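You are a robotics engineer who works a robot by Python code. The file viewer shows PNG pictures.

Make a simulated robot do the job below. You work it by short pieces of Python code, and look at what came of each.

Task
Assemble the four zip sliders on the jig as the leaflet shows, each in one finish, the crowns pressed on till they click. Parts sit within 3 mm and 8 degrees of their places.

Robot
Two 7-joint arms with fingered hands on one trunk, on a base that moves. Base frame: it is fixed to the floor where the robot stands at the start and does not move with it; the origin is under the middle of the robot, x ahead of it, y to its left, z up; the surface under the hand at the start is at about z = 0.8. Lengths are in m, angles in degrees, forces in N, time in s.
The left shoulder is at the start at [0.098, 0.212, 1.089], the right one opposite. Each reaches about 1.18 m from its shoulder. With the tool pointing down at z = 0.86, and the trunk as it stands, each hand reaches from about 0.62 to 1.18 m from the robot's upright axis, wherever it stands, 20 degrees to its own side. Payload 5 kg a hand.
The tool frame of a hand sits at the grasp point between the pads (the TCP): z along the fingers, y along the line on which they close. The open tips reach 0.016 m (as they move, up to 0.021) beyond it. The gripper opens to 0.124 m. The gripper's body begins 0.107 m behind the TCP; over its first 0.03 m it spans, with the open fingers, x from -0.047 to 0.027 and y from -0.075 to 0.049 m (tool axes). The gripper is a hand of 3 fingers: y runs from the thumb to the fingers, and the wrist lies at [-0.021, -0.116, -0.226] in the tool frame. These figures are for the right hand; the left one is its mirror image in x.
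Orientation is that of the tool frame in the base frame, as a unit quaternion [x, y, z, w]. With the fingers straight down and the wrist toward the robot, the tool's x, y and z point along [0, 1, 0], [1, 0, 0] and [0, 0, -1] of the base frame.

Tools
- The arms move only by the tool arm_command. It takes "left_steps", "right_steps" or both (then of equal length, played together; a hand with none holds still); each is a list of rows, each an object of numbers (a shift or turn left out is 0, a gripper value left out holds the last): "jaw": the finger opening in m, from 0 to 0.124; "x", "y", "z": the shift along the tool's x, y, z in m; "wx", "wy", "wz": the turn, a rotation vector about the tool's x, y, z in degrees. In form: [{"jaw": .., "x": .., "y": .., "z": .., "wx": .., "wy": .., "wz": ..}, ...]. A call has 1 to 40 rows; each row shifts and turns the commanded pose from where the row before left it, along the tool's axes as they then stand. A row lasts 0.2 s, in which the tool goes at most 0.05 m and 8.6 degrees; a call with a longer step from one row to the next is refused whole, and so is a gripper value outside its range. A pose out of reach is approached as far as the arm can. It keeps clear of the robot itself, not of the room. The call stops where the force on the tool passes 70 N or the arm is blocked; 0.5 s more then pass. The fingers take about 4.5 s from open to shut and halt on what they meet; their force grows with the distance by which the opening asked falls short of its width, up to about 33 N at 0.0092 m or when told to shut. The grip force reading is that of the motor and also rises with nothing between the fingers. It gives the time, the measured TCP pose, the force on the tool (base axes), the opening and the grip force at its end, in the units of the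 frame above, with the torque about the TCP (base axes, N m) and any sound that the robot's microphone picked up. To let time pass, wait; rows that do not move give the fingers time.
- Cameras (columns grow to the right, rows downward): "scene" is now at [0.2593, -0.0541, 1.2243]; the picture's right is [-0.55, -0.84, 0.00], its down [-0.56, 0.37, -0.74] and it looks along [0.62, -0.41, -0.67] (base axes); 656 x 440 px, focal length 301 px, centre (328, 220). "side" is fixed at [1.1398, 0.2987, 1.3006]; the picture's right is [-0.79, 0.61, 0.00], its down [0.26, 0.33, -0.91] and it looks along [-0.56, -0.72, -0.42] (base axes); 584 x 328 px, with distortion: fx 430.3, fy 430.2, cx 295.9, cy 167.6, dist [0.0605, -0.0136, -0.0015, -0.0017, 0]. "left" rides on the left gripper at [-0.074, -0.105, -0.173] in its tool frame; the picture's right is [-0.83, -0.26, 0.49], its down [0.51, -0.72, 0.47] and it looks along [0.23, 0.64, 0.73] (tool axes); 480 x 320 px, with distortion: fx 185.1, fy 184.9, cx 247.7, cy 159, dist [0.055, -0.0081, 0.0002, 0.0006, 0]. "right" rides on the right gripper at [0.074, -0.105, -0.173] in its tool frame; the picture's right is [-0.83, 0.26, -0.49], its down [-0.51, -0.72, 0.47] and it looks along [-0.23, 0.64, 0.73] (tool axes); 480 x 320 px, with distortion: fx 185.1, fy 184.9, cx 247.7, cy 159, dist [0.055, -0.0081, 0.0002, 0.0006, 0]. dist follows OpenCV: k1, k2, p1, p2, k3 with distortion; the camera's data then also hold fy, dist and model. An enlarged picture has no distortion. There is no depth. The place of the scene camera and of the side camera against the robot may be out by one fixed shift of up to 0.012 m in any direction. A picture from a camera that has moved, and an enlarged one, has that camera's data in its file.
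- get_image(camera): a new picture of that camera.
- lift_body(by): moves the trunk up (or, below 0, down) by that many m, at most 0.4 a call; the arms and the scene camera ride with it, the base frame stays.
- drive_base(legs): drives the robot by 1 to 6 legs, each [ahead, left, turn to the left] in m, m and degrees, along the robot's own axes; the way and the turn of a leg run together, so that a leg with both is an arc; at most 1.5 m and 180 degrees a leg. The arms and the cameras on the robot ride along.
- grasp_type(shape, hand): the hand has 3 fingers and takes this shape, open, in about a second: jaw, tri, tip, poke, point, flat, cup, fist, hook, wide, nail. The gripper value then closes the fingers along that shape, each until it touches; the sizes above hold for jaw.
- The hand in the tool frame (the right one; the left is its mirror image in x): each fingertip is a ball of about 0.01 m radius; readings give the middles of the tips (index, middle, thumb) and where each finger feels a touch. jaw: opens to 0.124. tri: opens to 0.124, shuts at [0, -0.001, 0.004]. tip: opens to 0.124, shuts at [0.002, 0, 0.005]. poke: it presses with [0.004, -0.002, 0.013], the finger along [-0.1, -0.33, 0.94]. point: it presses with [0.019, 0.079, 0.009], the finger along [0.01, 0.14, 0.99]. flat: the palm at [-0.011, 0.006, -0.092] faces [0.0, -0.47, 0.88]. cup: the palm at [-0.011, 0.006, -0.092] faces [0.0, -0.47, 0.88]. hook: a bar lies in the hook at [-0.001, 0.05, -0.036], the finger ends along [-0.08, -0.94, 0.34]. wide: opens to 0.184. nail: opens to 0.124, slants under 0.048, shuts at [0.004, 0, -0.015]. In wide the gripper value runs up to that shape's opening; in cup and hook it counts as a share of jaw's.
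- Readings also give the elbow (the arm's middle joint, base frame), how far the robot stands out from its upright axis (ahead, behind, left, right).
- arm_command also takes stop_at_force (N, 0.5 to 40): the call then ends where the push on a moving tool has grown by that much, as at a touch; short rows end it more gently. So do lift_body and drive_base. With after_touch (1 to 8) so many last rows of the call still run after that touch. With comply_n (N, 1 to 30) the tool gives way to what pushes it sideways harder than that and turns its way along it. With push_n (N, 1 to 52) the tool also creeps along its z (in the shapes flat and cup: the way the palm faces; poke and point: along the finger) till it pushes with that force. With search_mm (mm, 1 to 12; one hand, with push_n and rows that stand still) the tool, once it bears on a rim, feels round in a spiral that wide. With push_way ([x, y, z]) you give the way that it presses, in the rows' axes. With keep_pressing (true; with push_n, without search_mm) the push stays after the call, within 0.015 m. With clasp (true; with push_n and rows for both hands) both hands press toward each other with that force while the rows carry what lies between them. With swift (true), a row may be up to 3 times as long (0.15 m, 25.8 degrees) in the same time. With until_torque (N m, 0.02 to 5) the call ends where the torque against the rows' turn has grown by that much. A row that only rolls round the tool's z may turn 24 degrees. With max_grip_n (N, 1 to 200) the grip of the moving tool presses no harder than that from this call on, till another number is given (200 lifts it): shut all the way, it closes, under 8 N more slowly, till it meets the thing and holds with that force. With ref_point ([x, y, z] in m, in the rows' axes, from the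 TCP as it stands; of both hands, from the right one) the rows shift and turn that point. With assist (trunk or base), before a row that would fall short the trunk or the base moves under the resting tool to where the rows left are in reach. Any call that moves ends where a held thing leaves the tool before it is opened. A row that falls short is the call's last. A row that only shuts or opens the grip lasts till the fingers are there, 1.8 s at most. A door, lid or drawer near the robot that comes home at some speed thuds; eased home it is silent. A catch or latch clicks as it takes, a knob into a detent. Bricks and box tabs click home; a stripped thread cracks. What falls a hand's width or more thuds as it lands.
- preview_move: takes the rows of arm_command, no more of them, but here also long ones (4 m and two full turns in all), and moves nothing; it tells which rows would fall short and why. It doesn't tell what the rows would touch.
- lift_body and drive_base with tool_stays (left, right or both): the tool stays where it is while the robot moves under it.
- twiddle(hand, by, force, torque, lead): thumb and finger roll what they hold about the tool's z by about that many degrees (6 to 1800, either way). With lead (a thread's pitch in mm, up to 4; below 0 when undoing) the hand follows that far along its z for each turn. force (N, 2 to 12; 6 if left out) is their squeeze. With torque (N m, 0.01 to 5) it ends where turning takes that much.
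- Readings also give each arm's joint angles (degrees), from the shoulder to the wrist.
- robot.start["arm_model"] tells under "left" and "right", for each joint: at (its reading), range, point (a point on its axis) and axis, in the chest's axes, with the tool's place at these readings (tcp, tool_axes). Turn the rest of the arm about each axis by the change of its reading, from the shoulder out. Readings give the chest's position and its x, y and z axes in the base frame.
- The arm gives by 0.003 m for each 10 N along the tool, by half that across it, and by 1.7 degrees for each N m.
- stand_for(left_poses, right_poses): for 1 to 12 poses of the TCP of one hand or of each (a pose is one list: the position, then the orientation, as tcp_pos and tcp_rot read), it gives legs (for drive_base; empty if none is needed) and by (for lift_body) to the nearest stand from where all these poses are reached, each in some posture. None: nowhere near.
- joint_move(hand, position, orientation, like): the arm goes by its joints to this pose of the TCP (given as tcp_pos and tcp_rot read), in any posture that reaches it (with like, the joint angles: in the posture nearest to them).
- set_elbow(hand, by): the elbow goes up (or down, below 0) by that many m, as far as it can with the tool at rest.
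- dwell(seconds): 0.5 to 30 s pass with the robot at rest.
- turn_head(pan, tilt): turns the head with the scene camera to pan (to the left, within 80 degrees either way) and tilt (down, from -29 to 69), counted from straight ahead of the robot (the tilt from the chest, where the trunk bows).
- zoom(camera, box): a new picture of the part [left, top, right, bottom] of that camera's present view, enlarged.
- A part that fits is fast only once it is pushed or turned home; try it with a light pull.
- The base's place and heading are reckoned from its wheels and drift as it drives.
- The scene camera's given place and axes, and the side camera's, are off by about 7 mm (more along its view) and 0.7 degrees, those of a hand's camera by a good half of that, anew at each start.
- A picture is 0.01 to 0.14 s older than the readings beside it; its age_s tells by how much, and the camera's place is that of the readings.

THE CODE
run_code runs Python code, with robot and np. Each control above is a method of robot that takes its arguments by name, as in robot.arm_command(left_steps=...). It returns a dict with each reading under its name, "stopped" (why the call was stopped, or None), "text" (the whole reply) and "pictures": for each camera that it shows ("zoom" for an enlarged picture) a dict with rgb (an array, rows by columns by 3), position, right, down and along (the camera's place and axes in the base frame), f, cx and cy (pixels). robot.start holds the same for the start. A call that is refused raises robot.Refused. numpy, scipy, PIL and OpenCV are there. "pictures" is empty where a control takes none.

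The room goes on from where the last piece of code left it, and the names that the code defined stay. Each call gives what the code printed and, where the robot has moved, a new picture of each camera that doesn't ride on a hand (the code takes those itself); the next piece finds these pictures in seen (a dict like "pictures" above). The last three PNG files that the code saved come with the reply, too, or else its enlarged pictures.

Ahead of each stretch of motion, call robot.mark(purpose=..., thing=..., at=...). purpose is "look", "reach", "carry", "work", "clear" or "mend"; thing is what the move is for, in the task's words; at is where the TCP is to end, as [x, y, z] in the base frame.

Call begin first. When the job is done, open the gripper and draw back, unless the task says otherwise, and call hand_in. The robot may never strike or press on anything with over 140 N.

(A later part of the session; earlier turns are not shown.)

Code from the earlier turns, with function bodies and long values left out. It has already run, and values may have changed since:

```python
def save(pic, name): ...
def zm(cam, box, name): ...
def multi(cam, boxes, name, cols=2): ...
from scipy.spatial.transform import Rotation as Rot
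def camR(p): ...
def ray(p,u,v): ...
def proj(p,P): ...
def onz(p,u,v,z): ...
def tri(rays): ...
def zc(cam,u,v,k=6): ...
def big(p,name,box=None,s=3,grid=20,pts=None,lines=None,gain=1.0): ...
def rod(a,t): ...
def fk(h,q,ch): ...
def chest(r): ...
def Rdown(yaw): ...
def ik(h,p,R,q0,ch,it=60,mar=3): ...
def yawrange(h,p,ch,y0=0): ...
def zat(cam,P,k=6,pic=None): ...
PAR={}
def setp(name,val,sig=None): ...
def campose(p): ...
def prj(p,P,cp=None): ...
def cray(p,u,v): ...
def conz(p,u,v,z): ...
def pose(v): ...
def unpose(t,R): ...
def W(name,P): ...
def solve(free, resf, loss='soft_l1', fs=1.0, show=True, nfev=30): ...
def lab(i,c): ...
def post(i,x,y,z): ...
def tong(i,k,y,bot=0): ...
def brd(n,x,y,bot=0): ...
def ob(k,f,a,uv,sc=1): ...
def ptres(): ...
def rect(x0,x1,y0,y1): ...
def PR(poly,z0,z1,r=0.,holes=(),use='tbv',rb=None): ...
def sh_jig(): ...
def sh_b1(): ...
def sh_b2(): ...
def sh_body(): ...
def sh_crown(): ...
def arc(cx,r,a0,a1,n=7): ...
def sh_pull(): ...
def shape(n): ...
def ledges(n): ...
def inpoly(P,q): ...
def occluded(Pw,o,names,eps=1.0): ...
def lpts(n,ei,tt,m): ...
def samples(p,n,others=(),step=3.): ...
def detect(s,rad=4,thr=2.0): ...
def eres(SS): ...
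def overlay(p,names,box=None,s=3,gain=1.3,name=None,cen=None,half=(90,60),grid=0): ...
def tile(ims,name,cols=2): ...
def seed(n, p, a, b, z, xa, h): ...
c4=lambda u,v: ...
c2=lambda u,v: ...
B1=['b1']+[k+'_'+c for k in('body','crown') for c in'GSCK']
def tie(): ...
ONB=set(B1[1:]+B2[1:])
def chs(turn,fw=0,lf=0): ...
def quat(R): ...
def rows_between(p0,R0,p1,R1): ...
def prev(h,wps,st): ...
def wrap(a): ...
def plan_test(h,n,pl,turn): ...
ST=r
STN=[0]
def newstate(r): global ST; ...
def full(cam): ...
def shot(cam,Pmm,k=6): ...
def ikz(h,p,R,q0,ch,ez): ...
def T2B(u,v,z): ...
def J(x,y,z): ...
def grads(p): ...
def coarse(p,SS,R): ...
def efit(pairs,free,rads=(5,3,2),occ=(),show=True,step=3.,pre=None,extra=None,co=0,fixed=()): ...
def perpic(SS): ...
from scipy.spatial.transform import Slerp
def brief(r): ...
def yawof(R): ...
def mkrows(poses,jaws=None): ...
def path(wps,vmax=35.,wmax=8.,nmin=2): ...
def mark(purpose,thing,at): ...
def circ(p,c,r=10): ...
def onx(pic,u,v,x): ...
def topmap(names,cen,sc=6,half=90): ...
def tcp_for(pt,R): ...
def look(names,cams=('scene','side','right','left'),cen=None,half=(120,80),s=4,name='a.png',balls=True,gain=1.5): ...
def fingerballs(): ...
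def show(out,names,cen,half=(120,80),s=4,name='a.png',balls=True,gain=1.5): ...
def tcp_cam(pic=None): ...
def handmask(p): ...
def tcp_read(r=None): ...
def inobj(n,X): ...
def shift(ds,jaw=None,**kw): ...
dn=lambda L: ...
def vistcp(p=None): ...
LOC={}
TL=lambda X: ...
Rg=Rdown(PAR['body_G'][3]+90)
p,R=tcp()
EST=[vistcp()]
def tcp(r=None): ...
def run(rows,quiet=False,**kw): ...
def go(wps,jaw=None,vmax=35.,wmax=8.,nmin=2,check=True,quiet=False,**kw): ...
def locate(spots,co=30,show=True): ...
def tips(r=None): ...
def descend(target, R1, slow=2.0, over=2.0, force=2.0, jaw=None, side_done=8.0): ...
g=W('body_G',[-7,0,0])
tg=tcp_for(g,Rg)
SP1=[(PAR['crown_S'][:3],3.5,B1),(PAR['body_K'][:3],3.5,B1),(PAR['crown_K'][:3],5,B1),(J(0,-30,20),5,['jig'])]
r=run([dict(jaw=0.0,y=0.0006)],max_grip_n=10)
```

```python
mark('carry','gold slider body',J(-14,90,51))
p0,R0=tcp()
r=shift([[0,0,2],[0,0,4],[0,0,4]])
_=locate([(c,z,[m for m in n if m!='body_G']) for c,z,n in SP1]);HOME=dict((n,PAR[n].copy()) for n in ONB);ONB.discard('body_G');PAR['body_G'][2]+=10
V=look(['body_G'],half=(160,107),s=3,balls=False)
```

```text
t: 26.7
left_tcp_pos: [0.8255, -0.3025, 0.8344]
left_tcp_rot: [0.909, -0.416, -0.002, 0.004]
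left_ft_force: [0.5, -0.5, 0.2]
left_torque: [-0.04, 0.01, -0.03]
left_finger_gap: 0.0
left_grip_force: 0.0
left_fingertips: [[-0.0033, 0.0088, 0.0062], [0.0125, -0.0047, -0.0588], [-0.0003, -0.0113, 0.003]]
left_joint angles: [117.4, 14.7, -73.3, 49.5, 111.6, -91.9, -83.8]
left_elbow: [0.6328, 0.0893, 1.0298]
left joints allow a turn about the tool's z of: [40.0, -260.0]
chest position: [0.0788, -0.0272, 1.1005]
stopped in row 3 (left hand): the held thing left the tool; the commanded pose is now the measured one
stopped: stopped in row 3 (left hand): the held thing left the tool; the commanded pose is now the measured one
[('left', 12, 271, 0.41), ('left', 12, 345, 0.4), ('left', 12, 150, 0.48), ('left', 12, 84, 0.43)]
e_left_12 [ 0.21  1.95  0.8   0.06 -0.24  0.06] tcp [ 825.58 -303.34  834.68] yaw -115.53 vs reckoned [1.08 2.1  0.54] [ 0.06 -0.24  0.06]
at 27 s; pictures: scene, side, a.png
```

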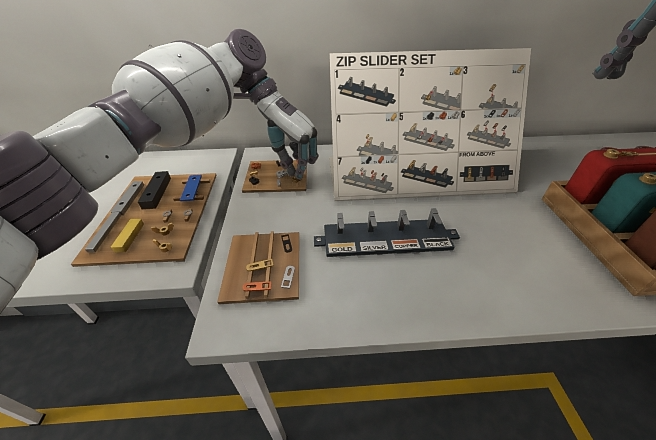

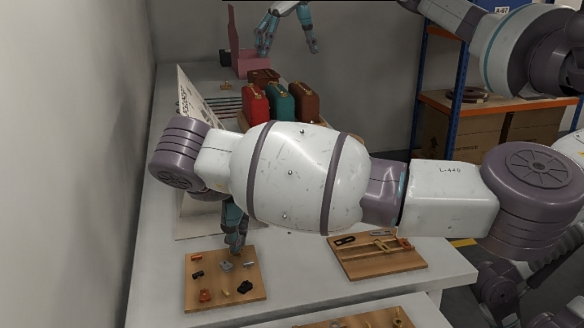

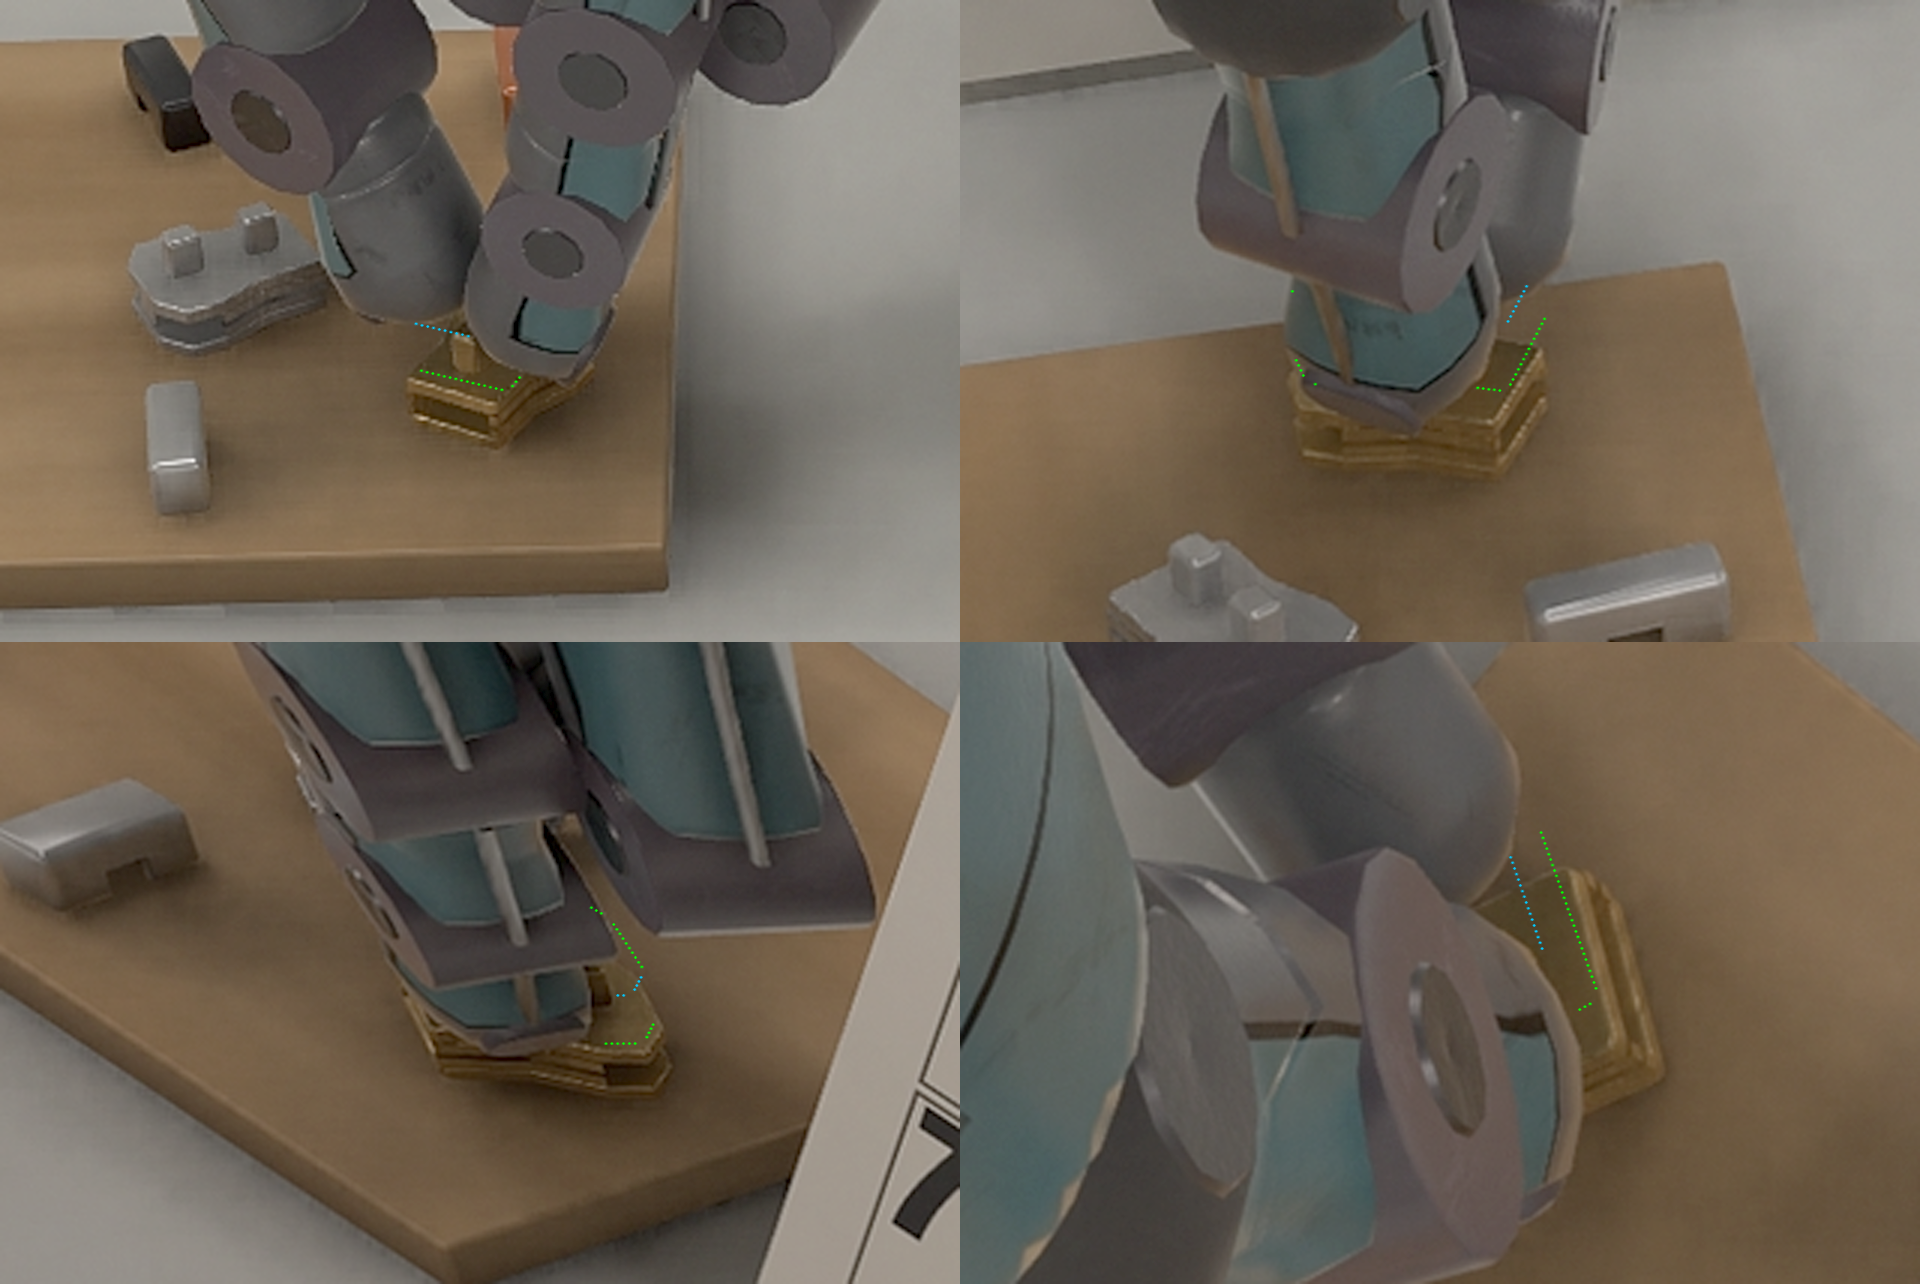

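```python
ONB.add('body_G');PAR['body_G'][:]=HOME['body_G']
efit([(V[c],['body_G']) for c in V],{'body_G':[0,1,3]},(5,3,2))
def fingercaps(g):
    return [((-2.6,-(g/2+10.4),-16),(2,-(g/2+35.7),-24.4),11.6,12.7),((-3.6,g/2+9.4,-15.2),(-2,g/2+30,-19.7),10.8,10.5)]
def clearance(p,R,g,names):
    out={}
    for n in names:
        X=[]
        for q in shape(n):
            P=q['poly'];P=np.concatenate([P+(np.roll(P,-1,0)-P)*a for a in np.linspace(0,1,12 if n!='b2' else 80)]);X.append(W(n,np.c_[P,[q['z1']]*len(P)]))
        X=(np.concatenate(X[1:] if n=='b2' else X)-p)@R
        d=min((np.linalg.norm(X-(np.array(a)*(1-t)+np.array(b)*t),axis=1)-(r0*(1-t)+r1*t)).min() for a,b,r0,r1 in fingercaps(g) for t in np.linspace(0,1,12))
        if d<6:out[n]=round(float(d),1)
    return out
GP=np.array([-3.1,0.2,-3.9])
def lean(R,ax=0,ay=0): return R@Rot.from_rotvec([ax,ay,0],degrees=True).as_matrix()
Rg=Rdown(PAR['body_G'][3]+90)
print('check state 6',clearance(*vistcp(LOC[6][0][0]),24,['body_S','crown_S']))
for tl,h in((0,0),(0,5),(4,2.5),(5,2),(5,2.5),(6,2.3),(7,2.5)):
    R1=lean(Rg,tl);p1=tcp_for(W('body_G',[-4.8,0,h]),R1);print(tl,h,[clearance(p1,R1,g,['body_S','crown_S']) for g in(22,16,10)])
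```

```text
n 179 median|r| 0.36
  body_G [ 819.95 -297.21  809.55  128.56    0.      0.  ] +- [0.11 0.09 0.64]
check state 6 {'body_S': -1.6}
0 0 [{'body_S': -6.3}, {'body_S': -5.5}, {'body_S': -4.2}]
0 5 [{'body_S': -1.5}, {'body_S': -0.7}, {'body_S': 0.2}]
4 2.5 [{'body_S': -0.6}, {'body_S': 0.2}, {'body_S': 1.0}]
5 2 [{'body_S': -0.2}, {'body_S': 0.5}, {'body_S': 1.3}]
5 2.5 [{'body_S': 0.2}, {'body_S': 1.0}, {'body_S': 1.7}]
6 2.3 [{'body_S': 0.8}, {'body_S': 1.6}, {'body_S': 2.2}]
7 2.5 [{'body_S': 1.8}, {'body_S': 2.6}, {'body_S': 3.1}]
at 27 s; pictures: none, as the robot has not moved
```

```python
R1=lean(Rg,6);p1=tcp_for(W('body_G',[-4.8,0,2.2]),R1);p,R=tcp()
mark('mend','gold slider body',p1)
go([(p+[0,0,14],R),(p+T2B(0,14,24),R1)],vmax=20,quiet=True)
r=robot.grasp_type(shape='nail',hand='left');newstate(r)
go([(p1+[0,0,28],R1),(p1+[0,0,14],R1)],jaw=0.022,nmin=18)
_=locate(SP1);V=look(['body_G','body_S','crown_S'],half=(160,107),s=3);print(inobj('body_G',tips()),tcp()[0]-p1)
```

```text
rows 3 read err mm [-1.06 -1.08  0.86] deg [-0.12  0.09 -0.21]
t: 32.8
left_tcp_pos: [0.8242, -0.3031, 0.8208]
left_tcp_rot: [0.9, -0.433, 0.023, -0.046]
left_ft_force: [0.7, 0.1, 1.1]
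left_torque: [0.0, -0.01, -0.02]
left_finger_gap: 0.0228
left_grip_force: 0.0
left_fingertips: [[-0.006, 0.0216, -0.0153], [0.0132, -0.0038, -0.056], [-0.0028, -0.0223, -0.0155]]
left_joint angles: [118.2, 14.3, -76.2, 51.6, 107.6, -91.5, -84.0]
left_elbow: [0.6321, 0.0826, 1.0288]
left joints allow a turn about the tool's z of: [50.0, -250.0]
chest position: [0.0787, -0.0273, 1.1003]
stopped: None
rows 18 read err mm [-1.7  -1.57  0.64] deg [-0.17  0.09 -0.14]
[('left', 15, 282, 0.5), ('left', 15, 359, 0.38), ('left', 15, 172, 0.48), ('left', 15, 224, 0.33)]
e_left_15 [ 0.81  1.26 -0.5   0.1  -0.17 -0.03] tcp [ 824.96 -302.98  821.78] yaw -118.0 vs reckoned [-0.39  0.03 -0.12] [-0.07 -0.08 -0.17]
[[ -3.9389  21.9498  25.1515]
 [-20.719    1.8155  68.338 ]
 [ -5.0542 -20.328   30.4181]] [-0.3939  0.0332 13.8819]
at 33 s; pictures: scene, side, a.png
```

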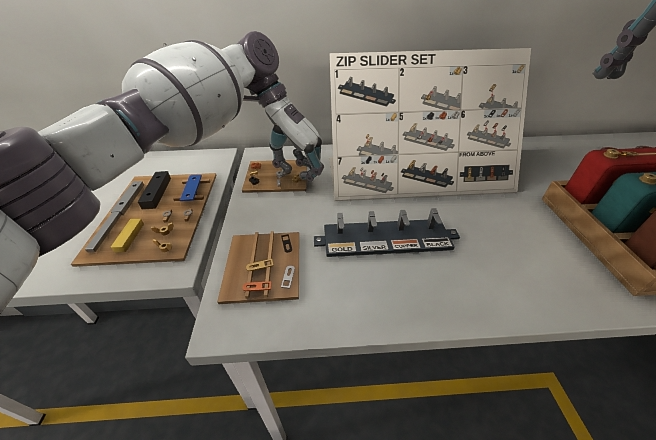

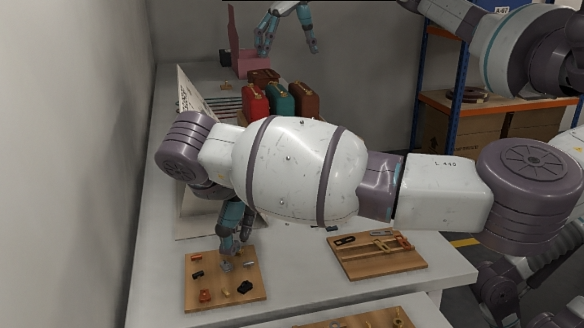

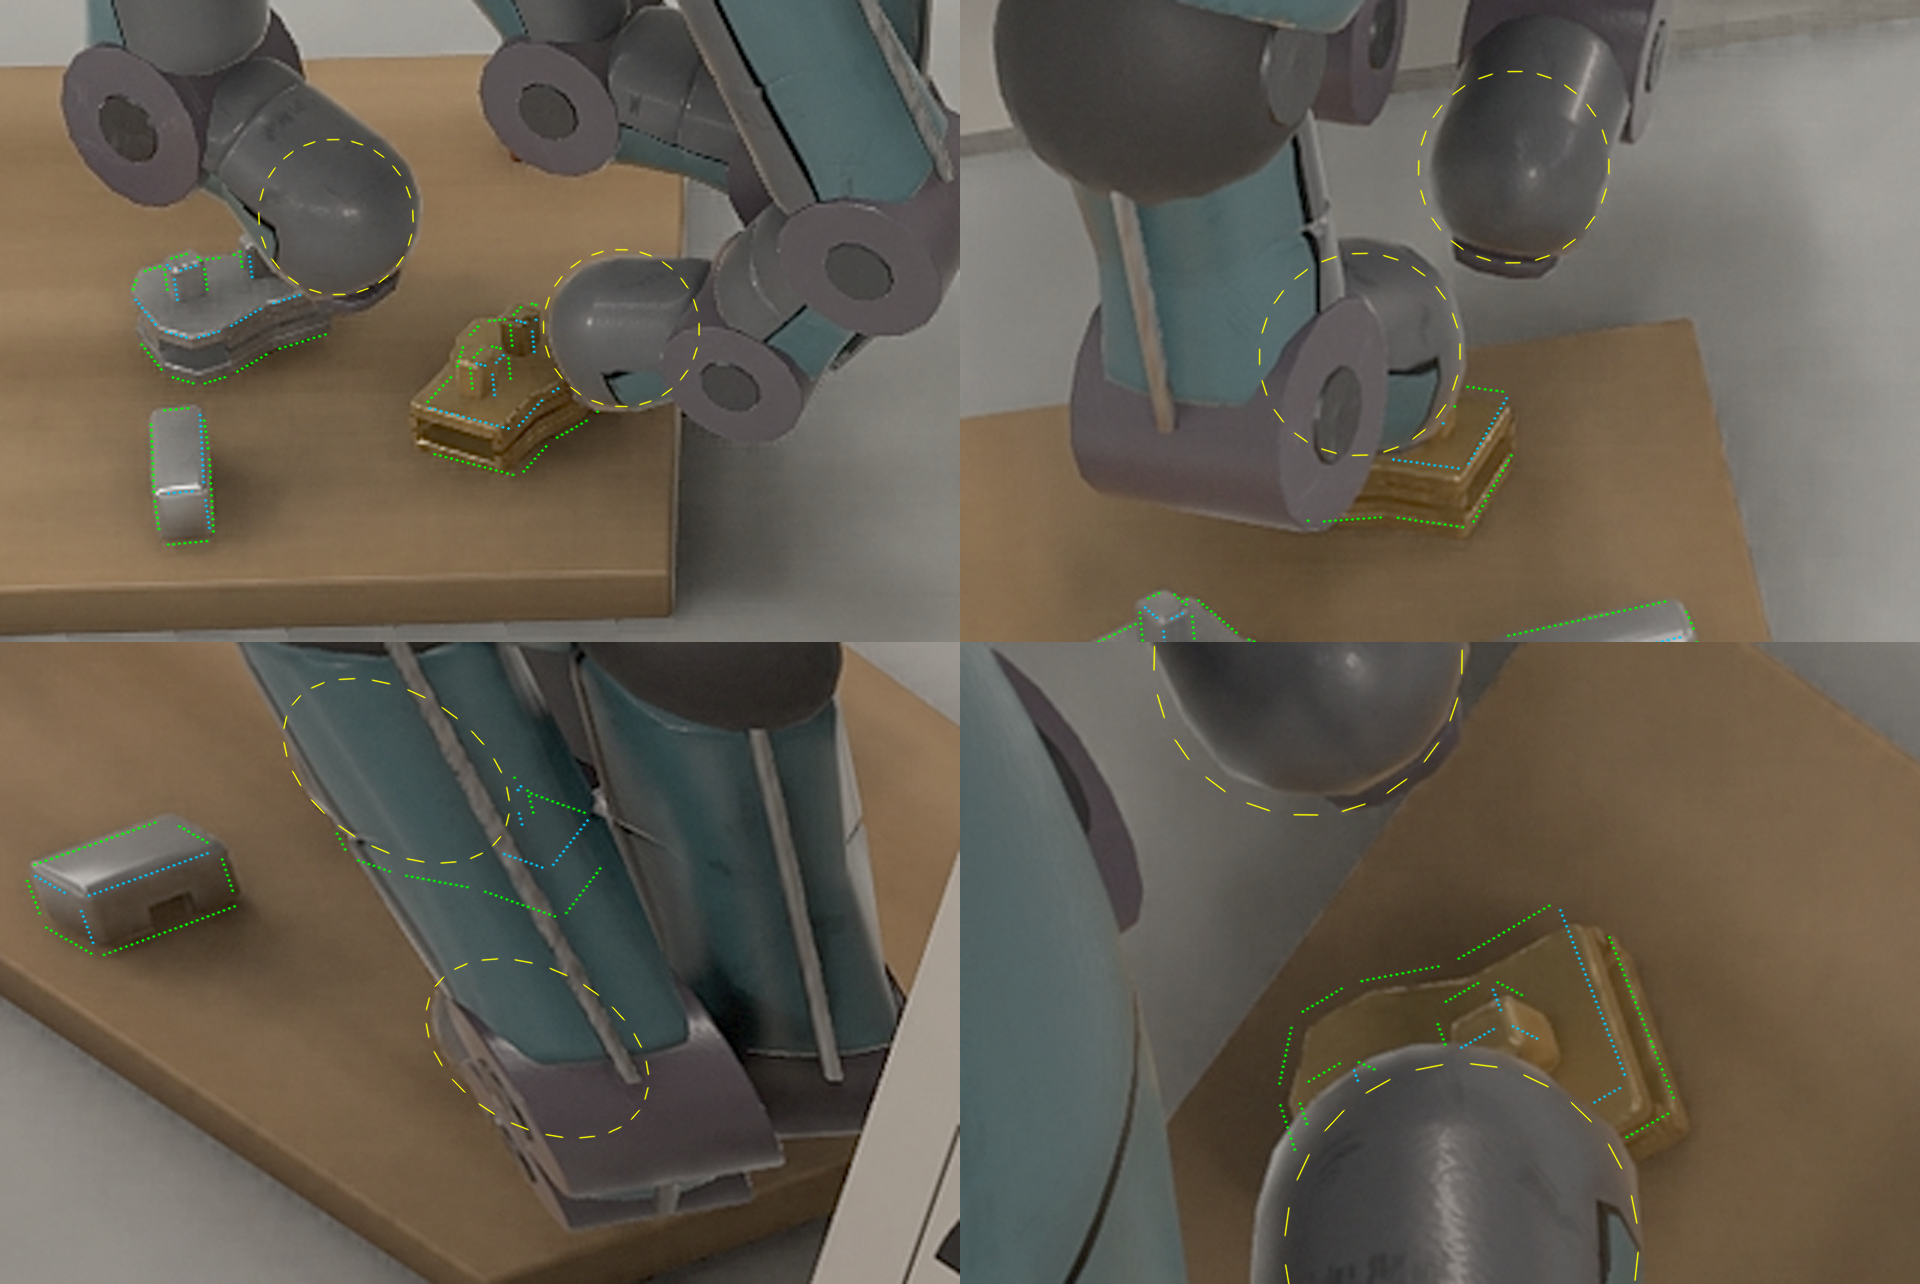

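```python
efit([(V[c],['body_G']) for c in('scene','side','left')],{'body_G':[0,1,3]},(4,3,2),co=12)
_=locate(SP1)
efit([(V[c],['body_G']) for c in('scene','side','left')],{'body_G':[0,1,3]},(3,2))
T=tips();show(V,['body_G'],(T[0]+T[2])/2-[0,0,8],half=(160,107),s=3,balls=False)
Rg=Rdown(PAR['body_G'][3]+90)
for tl,h in((5,2),(6,2.2),(7,2.5)):
    R1=lean(Rg,tl);p1=tcp_for(W('body_G',[-4.8,0,h]),R1);print(tl,h,[clearance(p1,R1,g,['body_S','crown_S']) for g in(22,16,10)])
```

```text
shift scene [-3. -1.]; shift side [-2.  4.]; shift left [4. 6.]; n 241 median|r| 0.32
  body_G [ 821.14 -295.65  809.55  126.08    0.      0.  ] +- [0.06 0.05 0.32]
[('left', 15, 302, 0.4), ('left', 15, 359, 0.37), ('left', 15, 173, 0.51), ('left', 15, 224, 0.31)]
e_left_15 [ 0.74  1.27 -0.56  0.1  -0.19 -0.03] tcp [ 824.97 -302.98  821.72] yaw -117.99 vs reckoned [ 0.01 -0.01 -0.06] [-0.01 -0.02  0.  ]
n 243 median|r| 0.31
  body_G [ 821.15 -295.6   809.55  125.98    0.      0.  ] +- [0.06 0.05 0.31]
5 2 [{'body_S': -0.9}, {'body_S': -0.1}, {'body_S': 0.4}]
6 2.2 [{'body_S': 0.1}, {'body_S': 0.7}, {'body_S': 1.3}]
7 2.5 [{'body_S': 1.1}, {'body_S': 1.7}, {'body_S': 2.3}]
at 33 s; pictures: a.png
```

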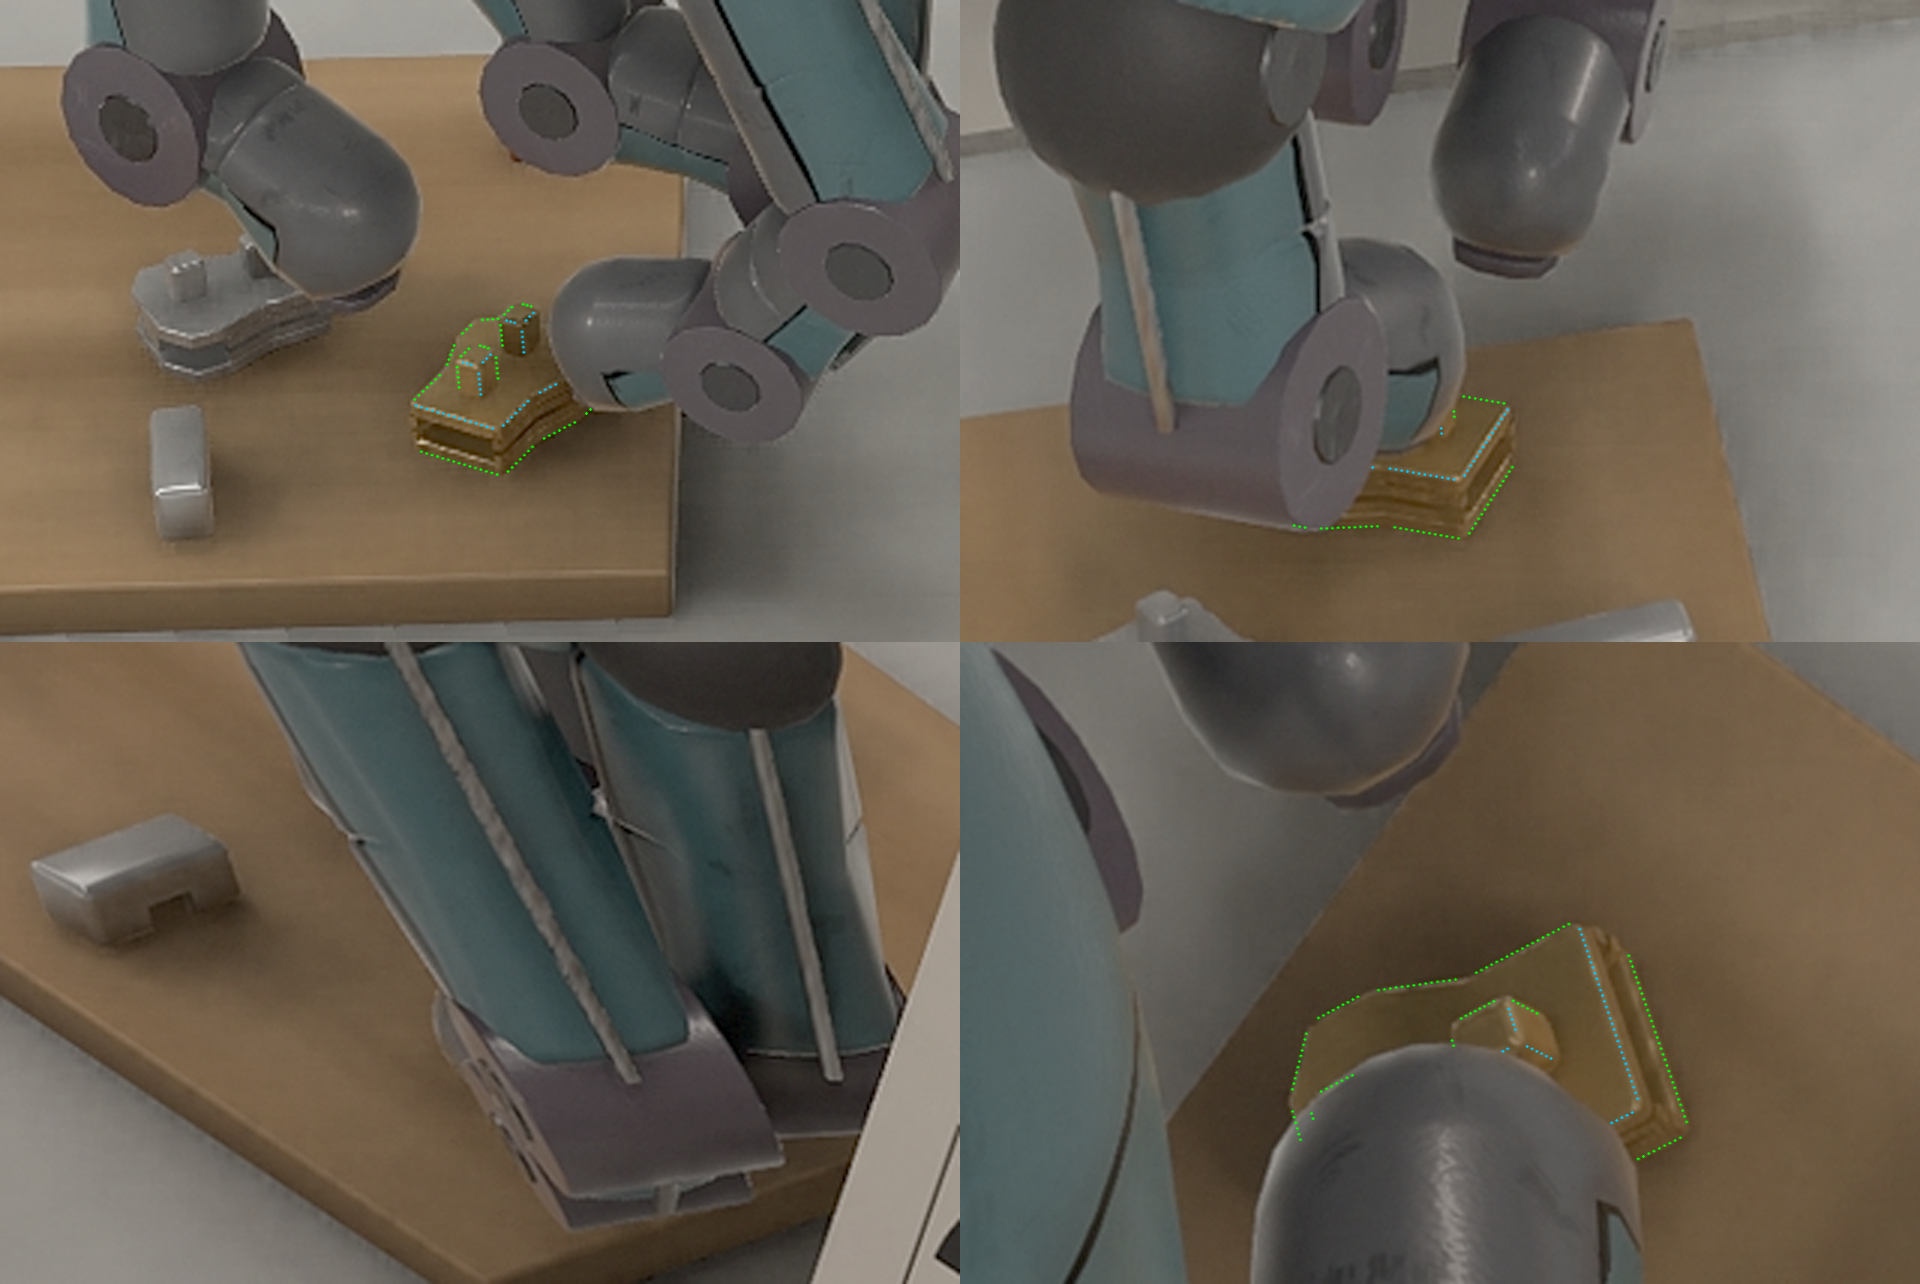

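```python
GP=np.array([-3.5,0.2,-3.9])
R1=lean(Rdown(PAR['body_G'][3]+90+2),6);p1=tcp_for(W('body_G',[-4.8,-.5,2.1]),R1)
mark('mend','gold slider body',p1)
r=descend(p1,R1,slow=1.4,over=0.,force=3)
r=run([dict(jaw=0.0),dict(jaw=0.0)],max_grip_n=5)
def sp(S_): return [(c,z,[m for m in n if m in ONB or m in('b1','b2','jig')]) for c,z,n in S_]
ONB.discard('body_G');HOME['body_G2']=PAR['body_G'].copy()
_=locate(sp(SP1));V=look(['body_G'],half=(120,80),s=4,balls=False);print(tcp()[0]-p1)
```

```text
t: 34.3
left_tcp_pos: [0.8283, -0.2999, 0.8082]
left_tcp_rot: [0.9, -0.433, 0.023, -0.046]
left_ft_force: [-0.3, -0.2, -0.4]
left_torque: [0.01, -0.01, 0.04]
left_finger_gap: 0.0228
left_grip_force: 0.0
left_fingertips: [[-0.006, 0.0216, -0.0153], [0.0132, -0.0038, -0.056], [-0.0028, -0.0223, -0.0155]]
left_joint angles: [117.4, 14.1, -76.1, 50.9, 107.1, -91.1, -84.9]
left_elbow: [0.6348, 0.082, 1.0218]
left joints allow a turn about the tool's z of: [50.0, -260.0]
chest position: [0.0787, -0.0273, 1.1003]
stopped: None
t: 35.8
left_tcp_pos: [0.8282, -0.2999, 0.8083]
left_tcp_rot: [0.9, -0.433, 0.023, -0.046]
left_ft_force: [0.1, -0.1, 0.2]
left_mean force: [0.12, 0.16, 0.2]
left_torque: [0.01, -0.02, 0.01]
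left_finger_gap: 0.0084
left_grip_force: 5.0
left_fingertips: [[-0.0066, 0.0128, -0.0148], [0.0135, -0.0045, -0.0645], [-0.0017, -0.017, -0.0158]]
left_touch: [[-0.0007, 0.0062, -0.006], -, [0.0031, -0.0104, -0.0063]]
left_joint angles: [117.4, 14.1, -76.1, 50.9, 107.1, -91.1, -84.9]
left_elbow: [0.6348, 0.082, 1.0218]
left joints allow a turn about the tool's z of: [50.0, -260.0]
chest position: [0.0787, -0.0273, 1.1003]
stopped: None
[('left', 17, 221, 0.52), ('left', 17, 353, 0.41), ('left', 17, 169, 0.44), ('left', 17, 523, 0.27)]
e_left_17 [ 1.7   1.54  1.04  0.   -0.08 -0.01] tcp [ 827.33 -302.04  808.73] yaw -118.0 vs reckoned [ 0.33 -0.46  0.93] [-0.11 -0.02  0.41]
[ 0.3254 -0.4581  0.9315]
at 36 s; pictures: scene, side, a.png
```

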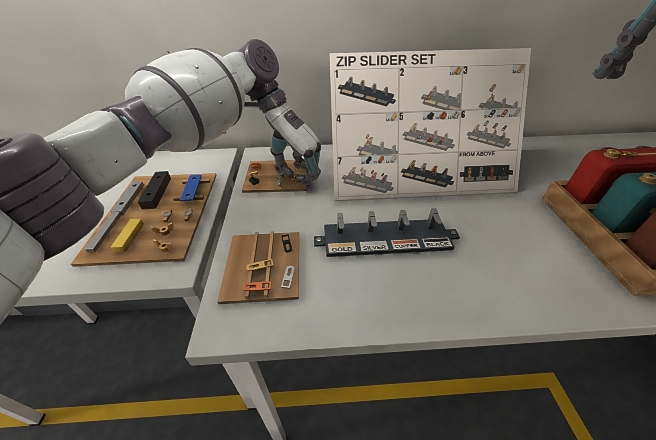

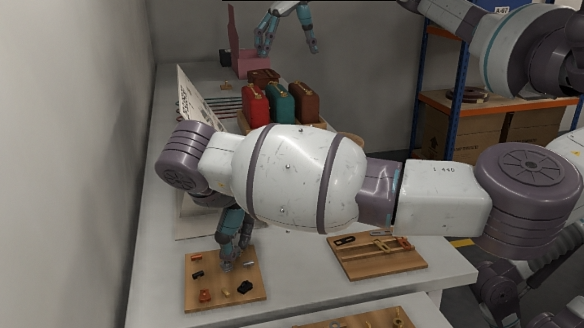

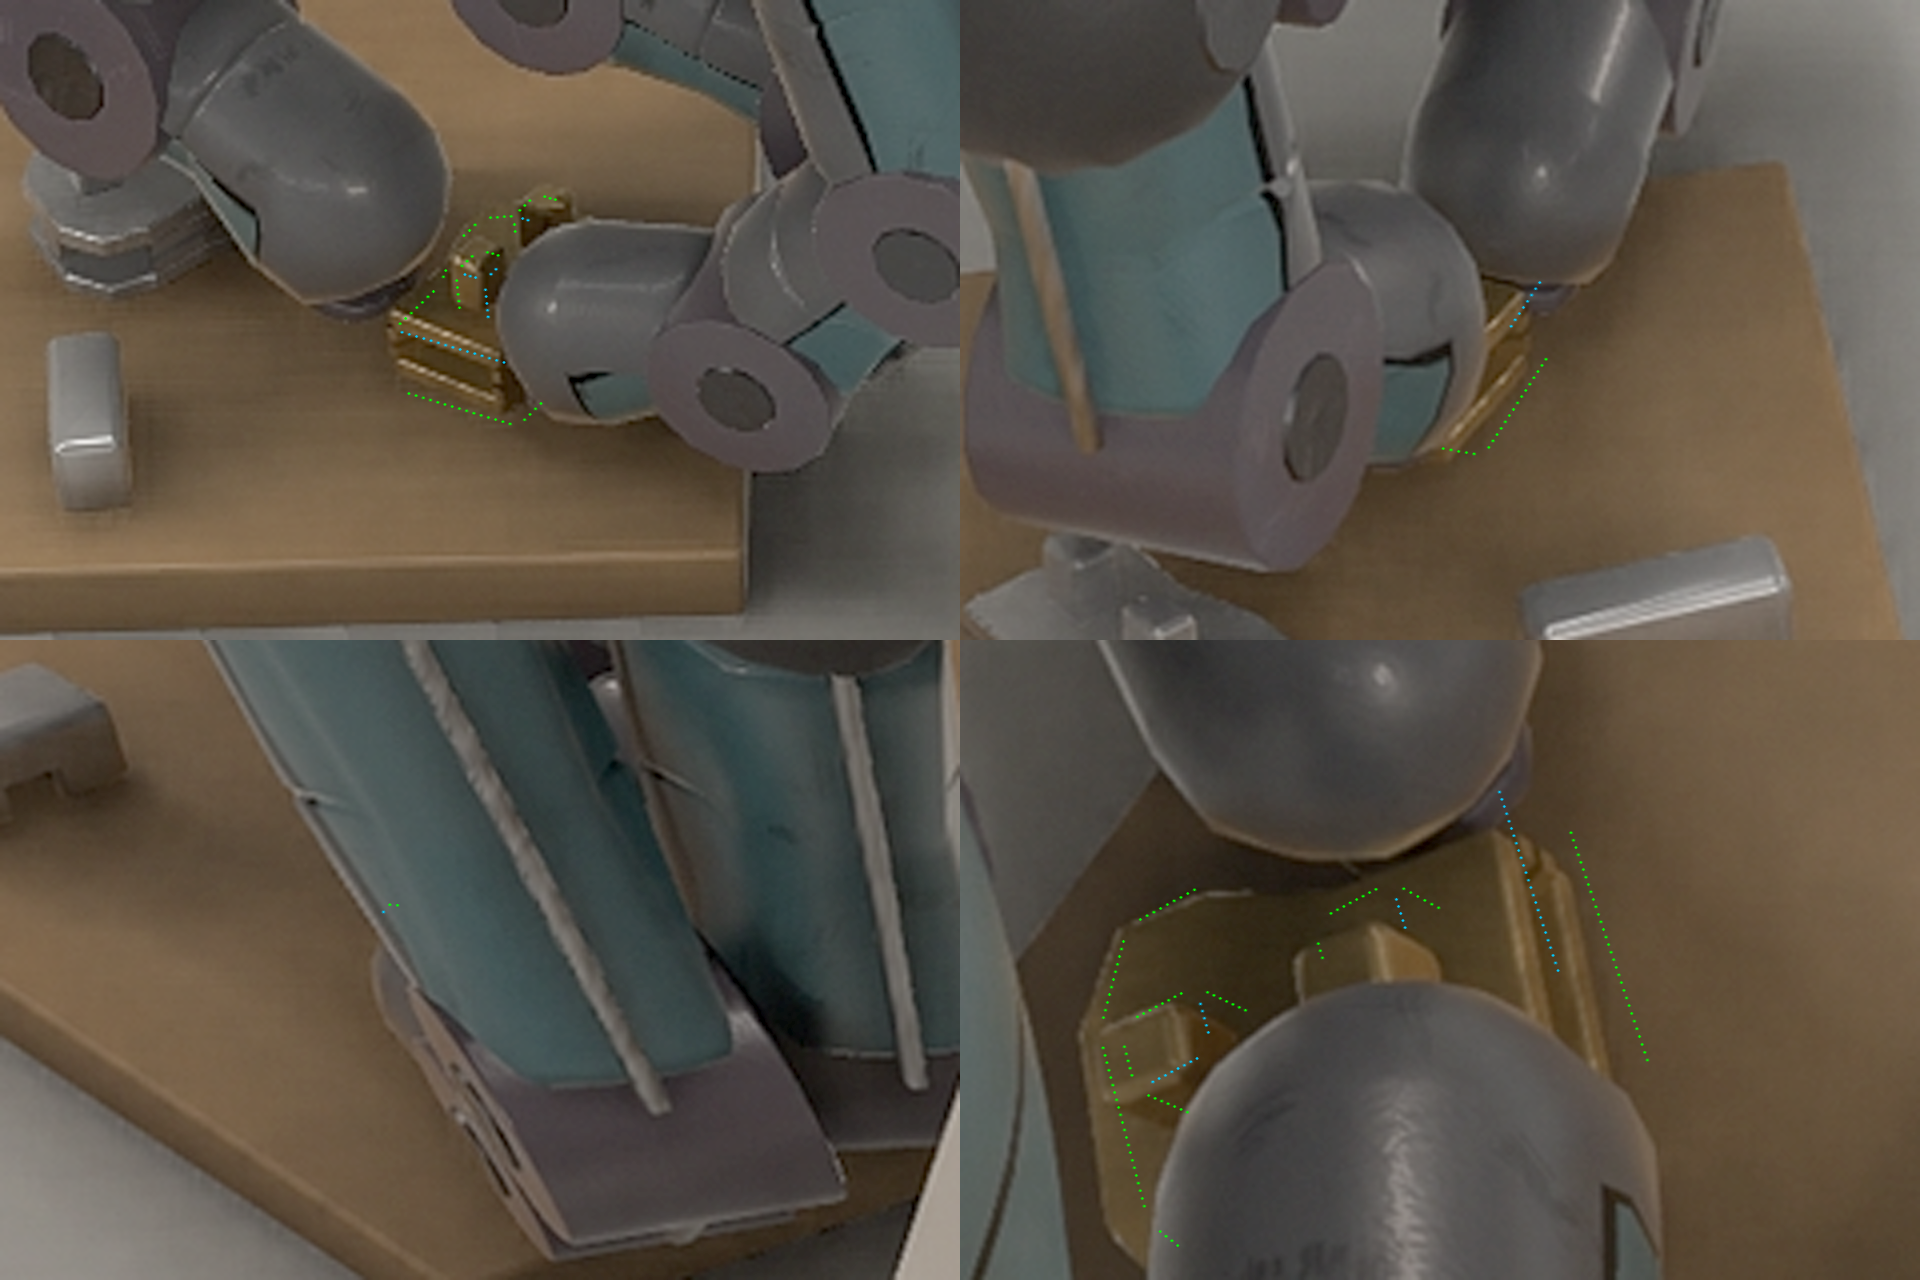

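```python
def tips(r=None):
    p,R=tcp();T=np.array(ST['left_fingertips'])*1000;g=ST['left_finger_gap']*500
    if ST['left_shape']=='nail' and g<22:
        c=(T[0,1]+T[2,1])/2;h=(g+9.9+(T[0,1]-T[2,1])/2)/2;T[0]=[(T[0,0]-4.5)/2,c+h,-15.0];T[2]=[(T[2,0]-2.4)/2,c-h,-16]
    return p+T@R.T
def fingerballs():
    T=tips();p,R=tcp();B=[]
    for t,k,k2,r0 in((T[0],[2,20,-5],[4,34,-26],10.2),(T[2],[4.5,-25,-9],[14,-27,-38],11.6)):
        k=R@np.array(k,float);k2=R@np.array(k2,float)
        B+=[(t+k*a,r0) for a in(0,.33,.66)]+[(t+k+(k2-k)*a,r0+2) for a in(0,.3,.6,1,1.4)]
    return B
HANDPOLY=[(-20,150),(90,122),(175,98),(207,106),(226,140),(222,170),(229,200),(236,252),(210,262),(160,210),(132,248),(95,330),(-20,330)]
mark('carry','gold slider body',J(-14,90,35))
r=shift([[0,0,3],[0,0,7],[0,0,8],[0,0,7]])
_=locate(sp(SP1));PAR['body_G'][:3]+=[1,0,26.5]
V=look(['body_G'],half=(120,80),s=4,balls=True)
```

```text
t: 37.1
left_tcp_pos: [0.8292, -0.3019, 0.8332]
left_tcp_rot: [0.9, -0.433, 0.024, -0.045]
left_ft_force: [-0.3, 0.3, 0.4]
left_torque: [0.02, -0.01, -0.02]
left_finger_gap: 0.007
left_grip_force: 3.1
left_fingertips: [[-0.0058, 0.012, -0.0139], [0.013, -0.0043, -0.0658], [-0.0033, -0.0168, -0.017]]
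left_touch: [[0.0001, 0.0055, -0.007], -, [0.0026, -0.009, -0.0051]]
left_joint angles: [118.6, 14.0, -75.1, 51.0, 107.2, -92.6, -83.9]
left_elbow: [0.6339, 0.0811, 1.0339]
left joints allow a turn about the tool's z of: [40.0, -260.0]
chest position: [0.0787, -0.0273, 1.1003]
stopped: None
[('left', 18, 268, 0.37), ('left', 18, 368, 0.37), ('left', 18, 184, 0.42)]
e_left_18 [ 0.67  1.89 -0.44  0.08 -0.3  -0.02] tcp [ 827.84 -302.41  833.52] yaw -118.01 vs reckoned [ 0.51 -0.37 -0.2 ] [-0.01 -0.08 -0.01]
at 37 s; pictures: scene, side, a.png
```

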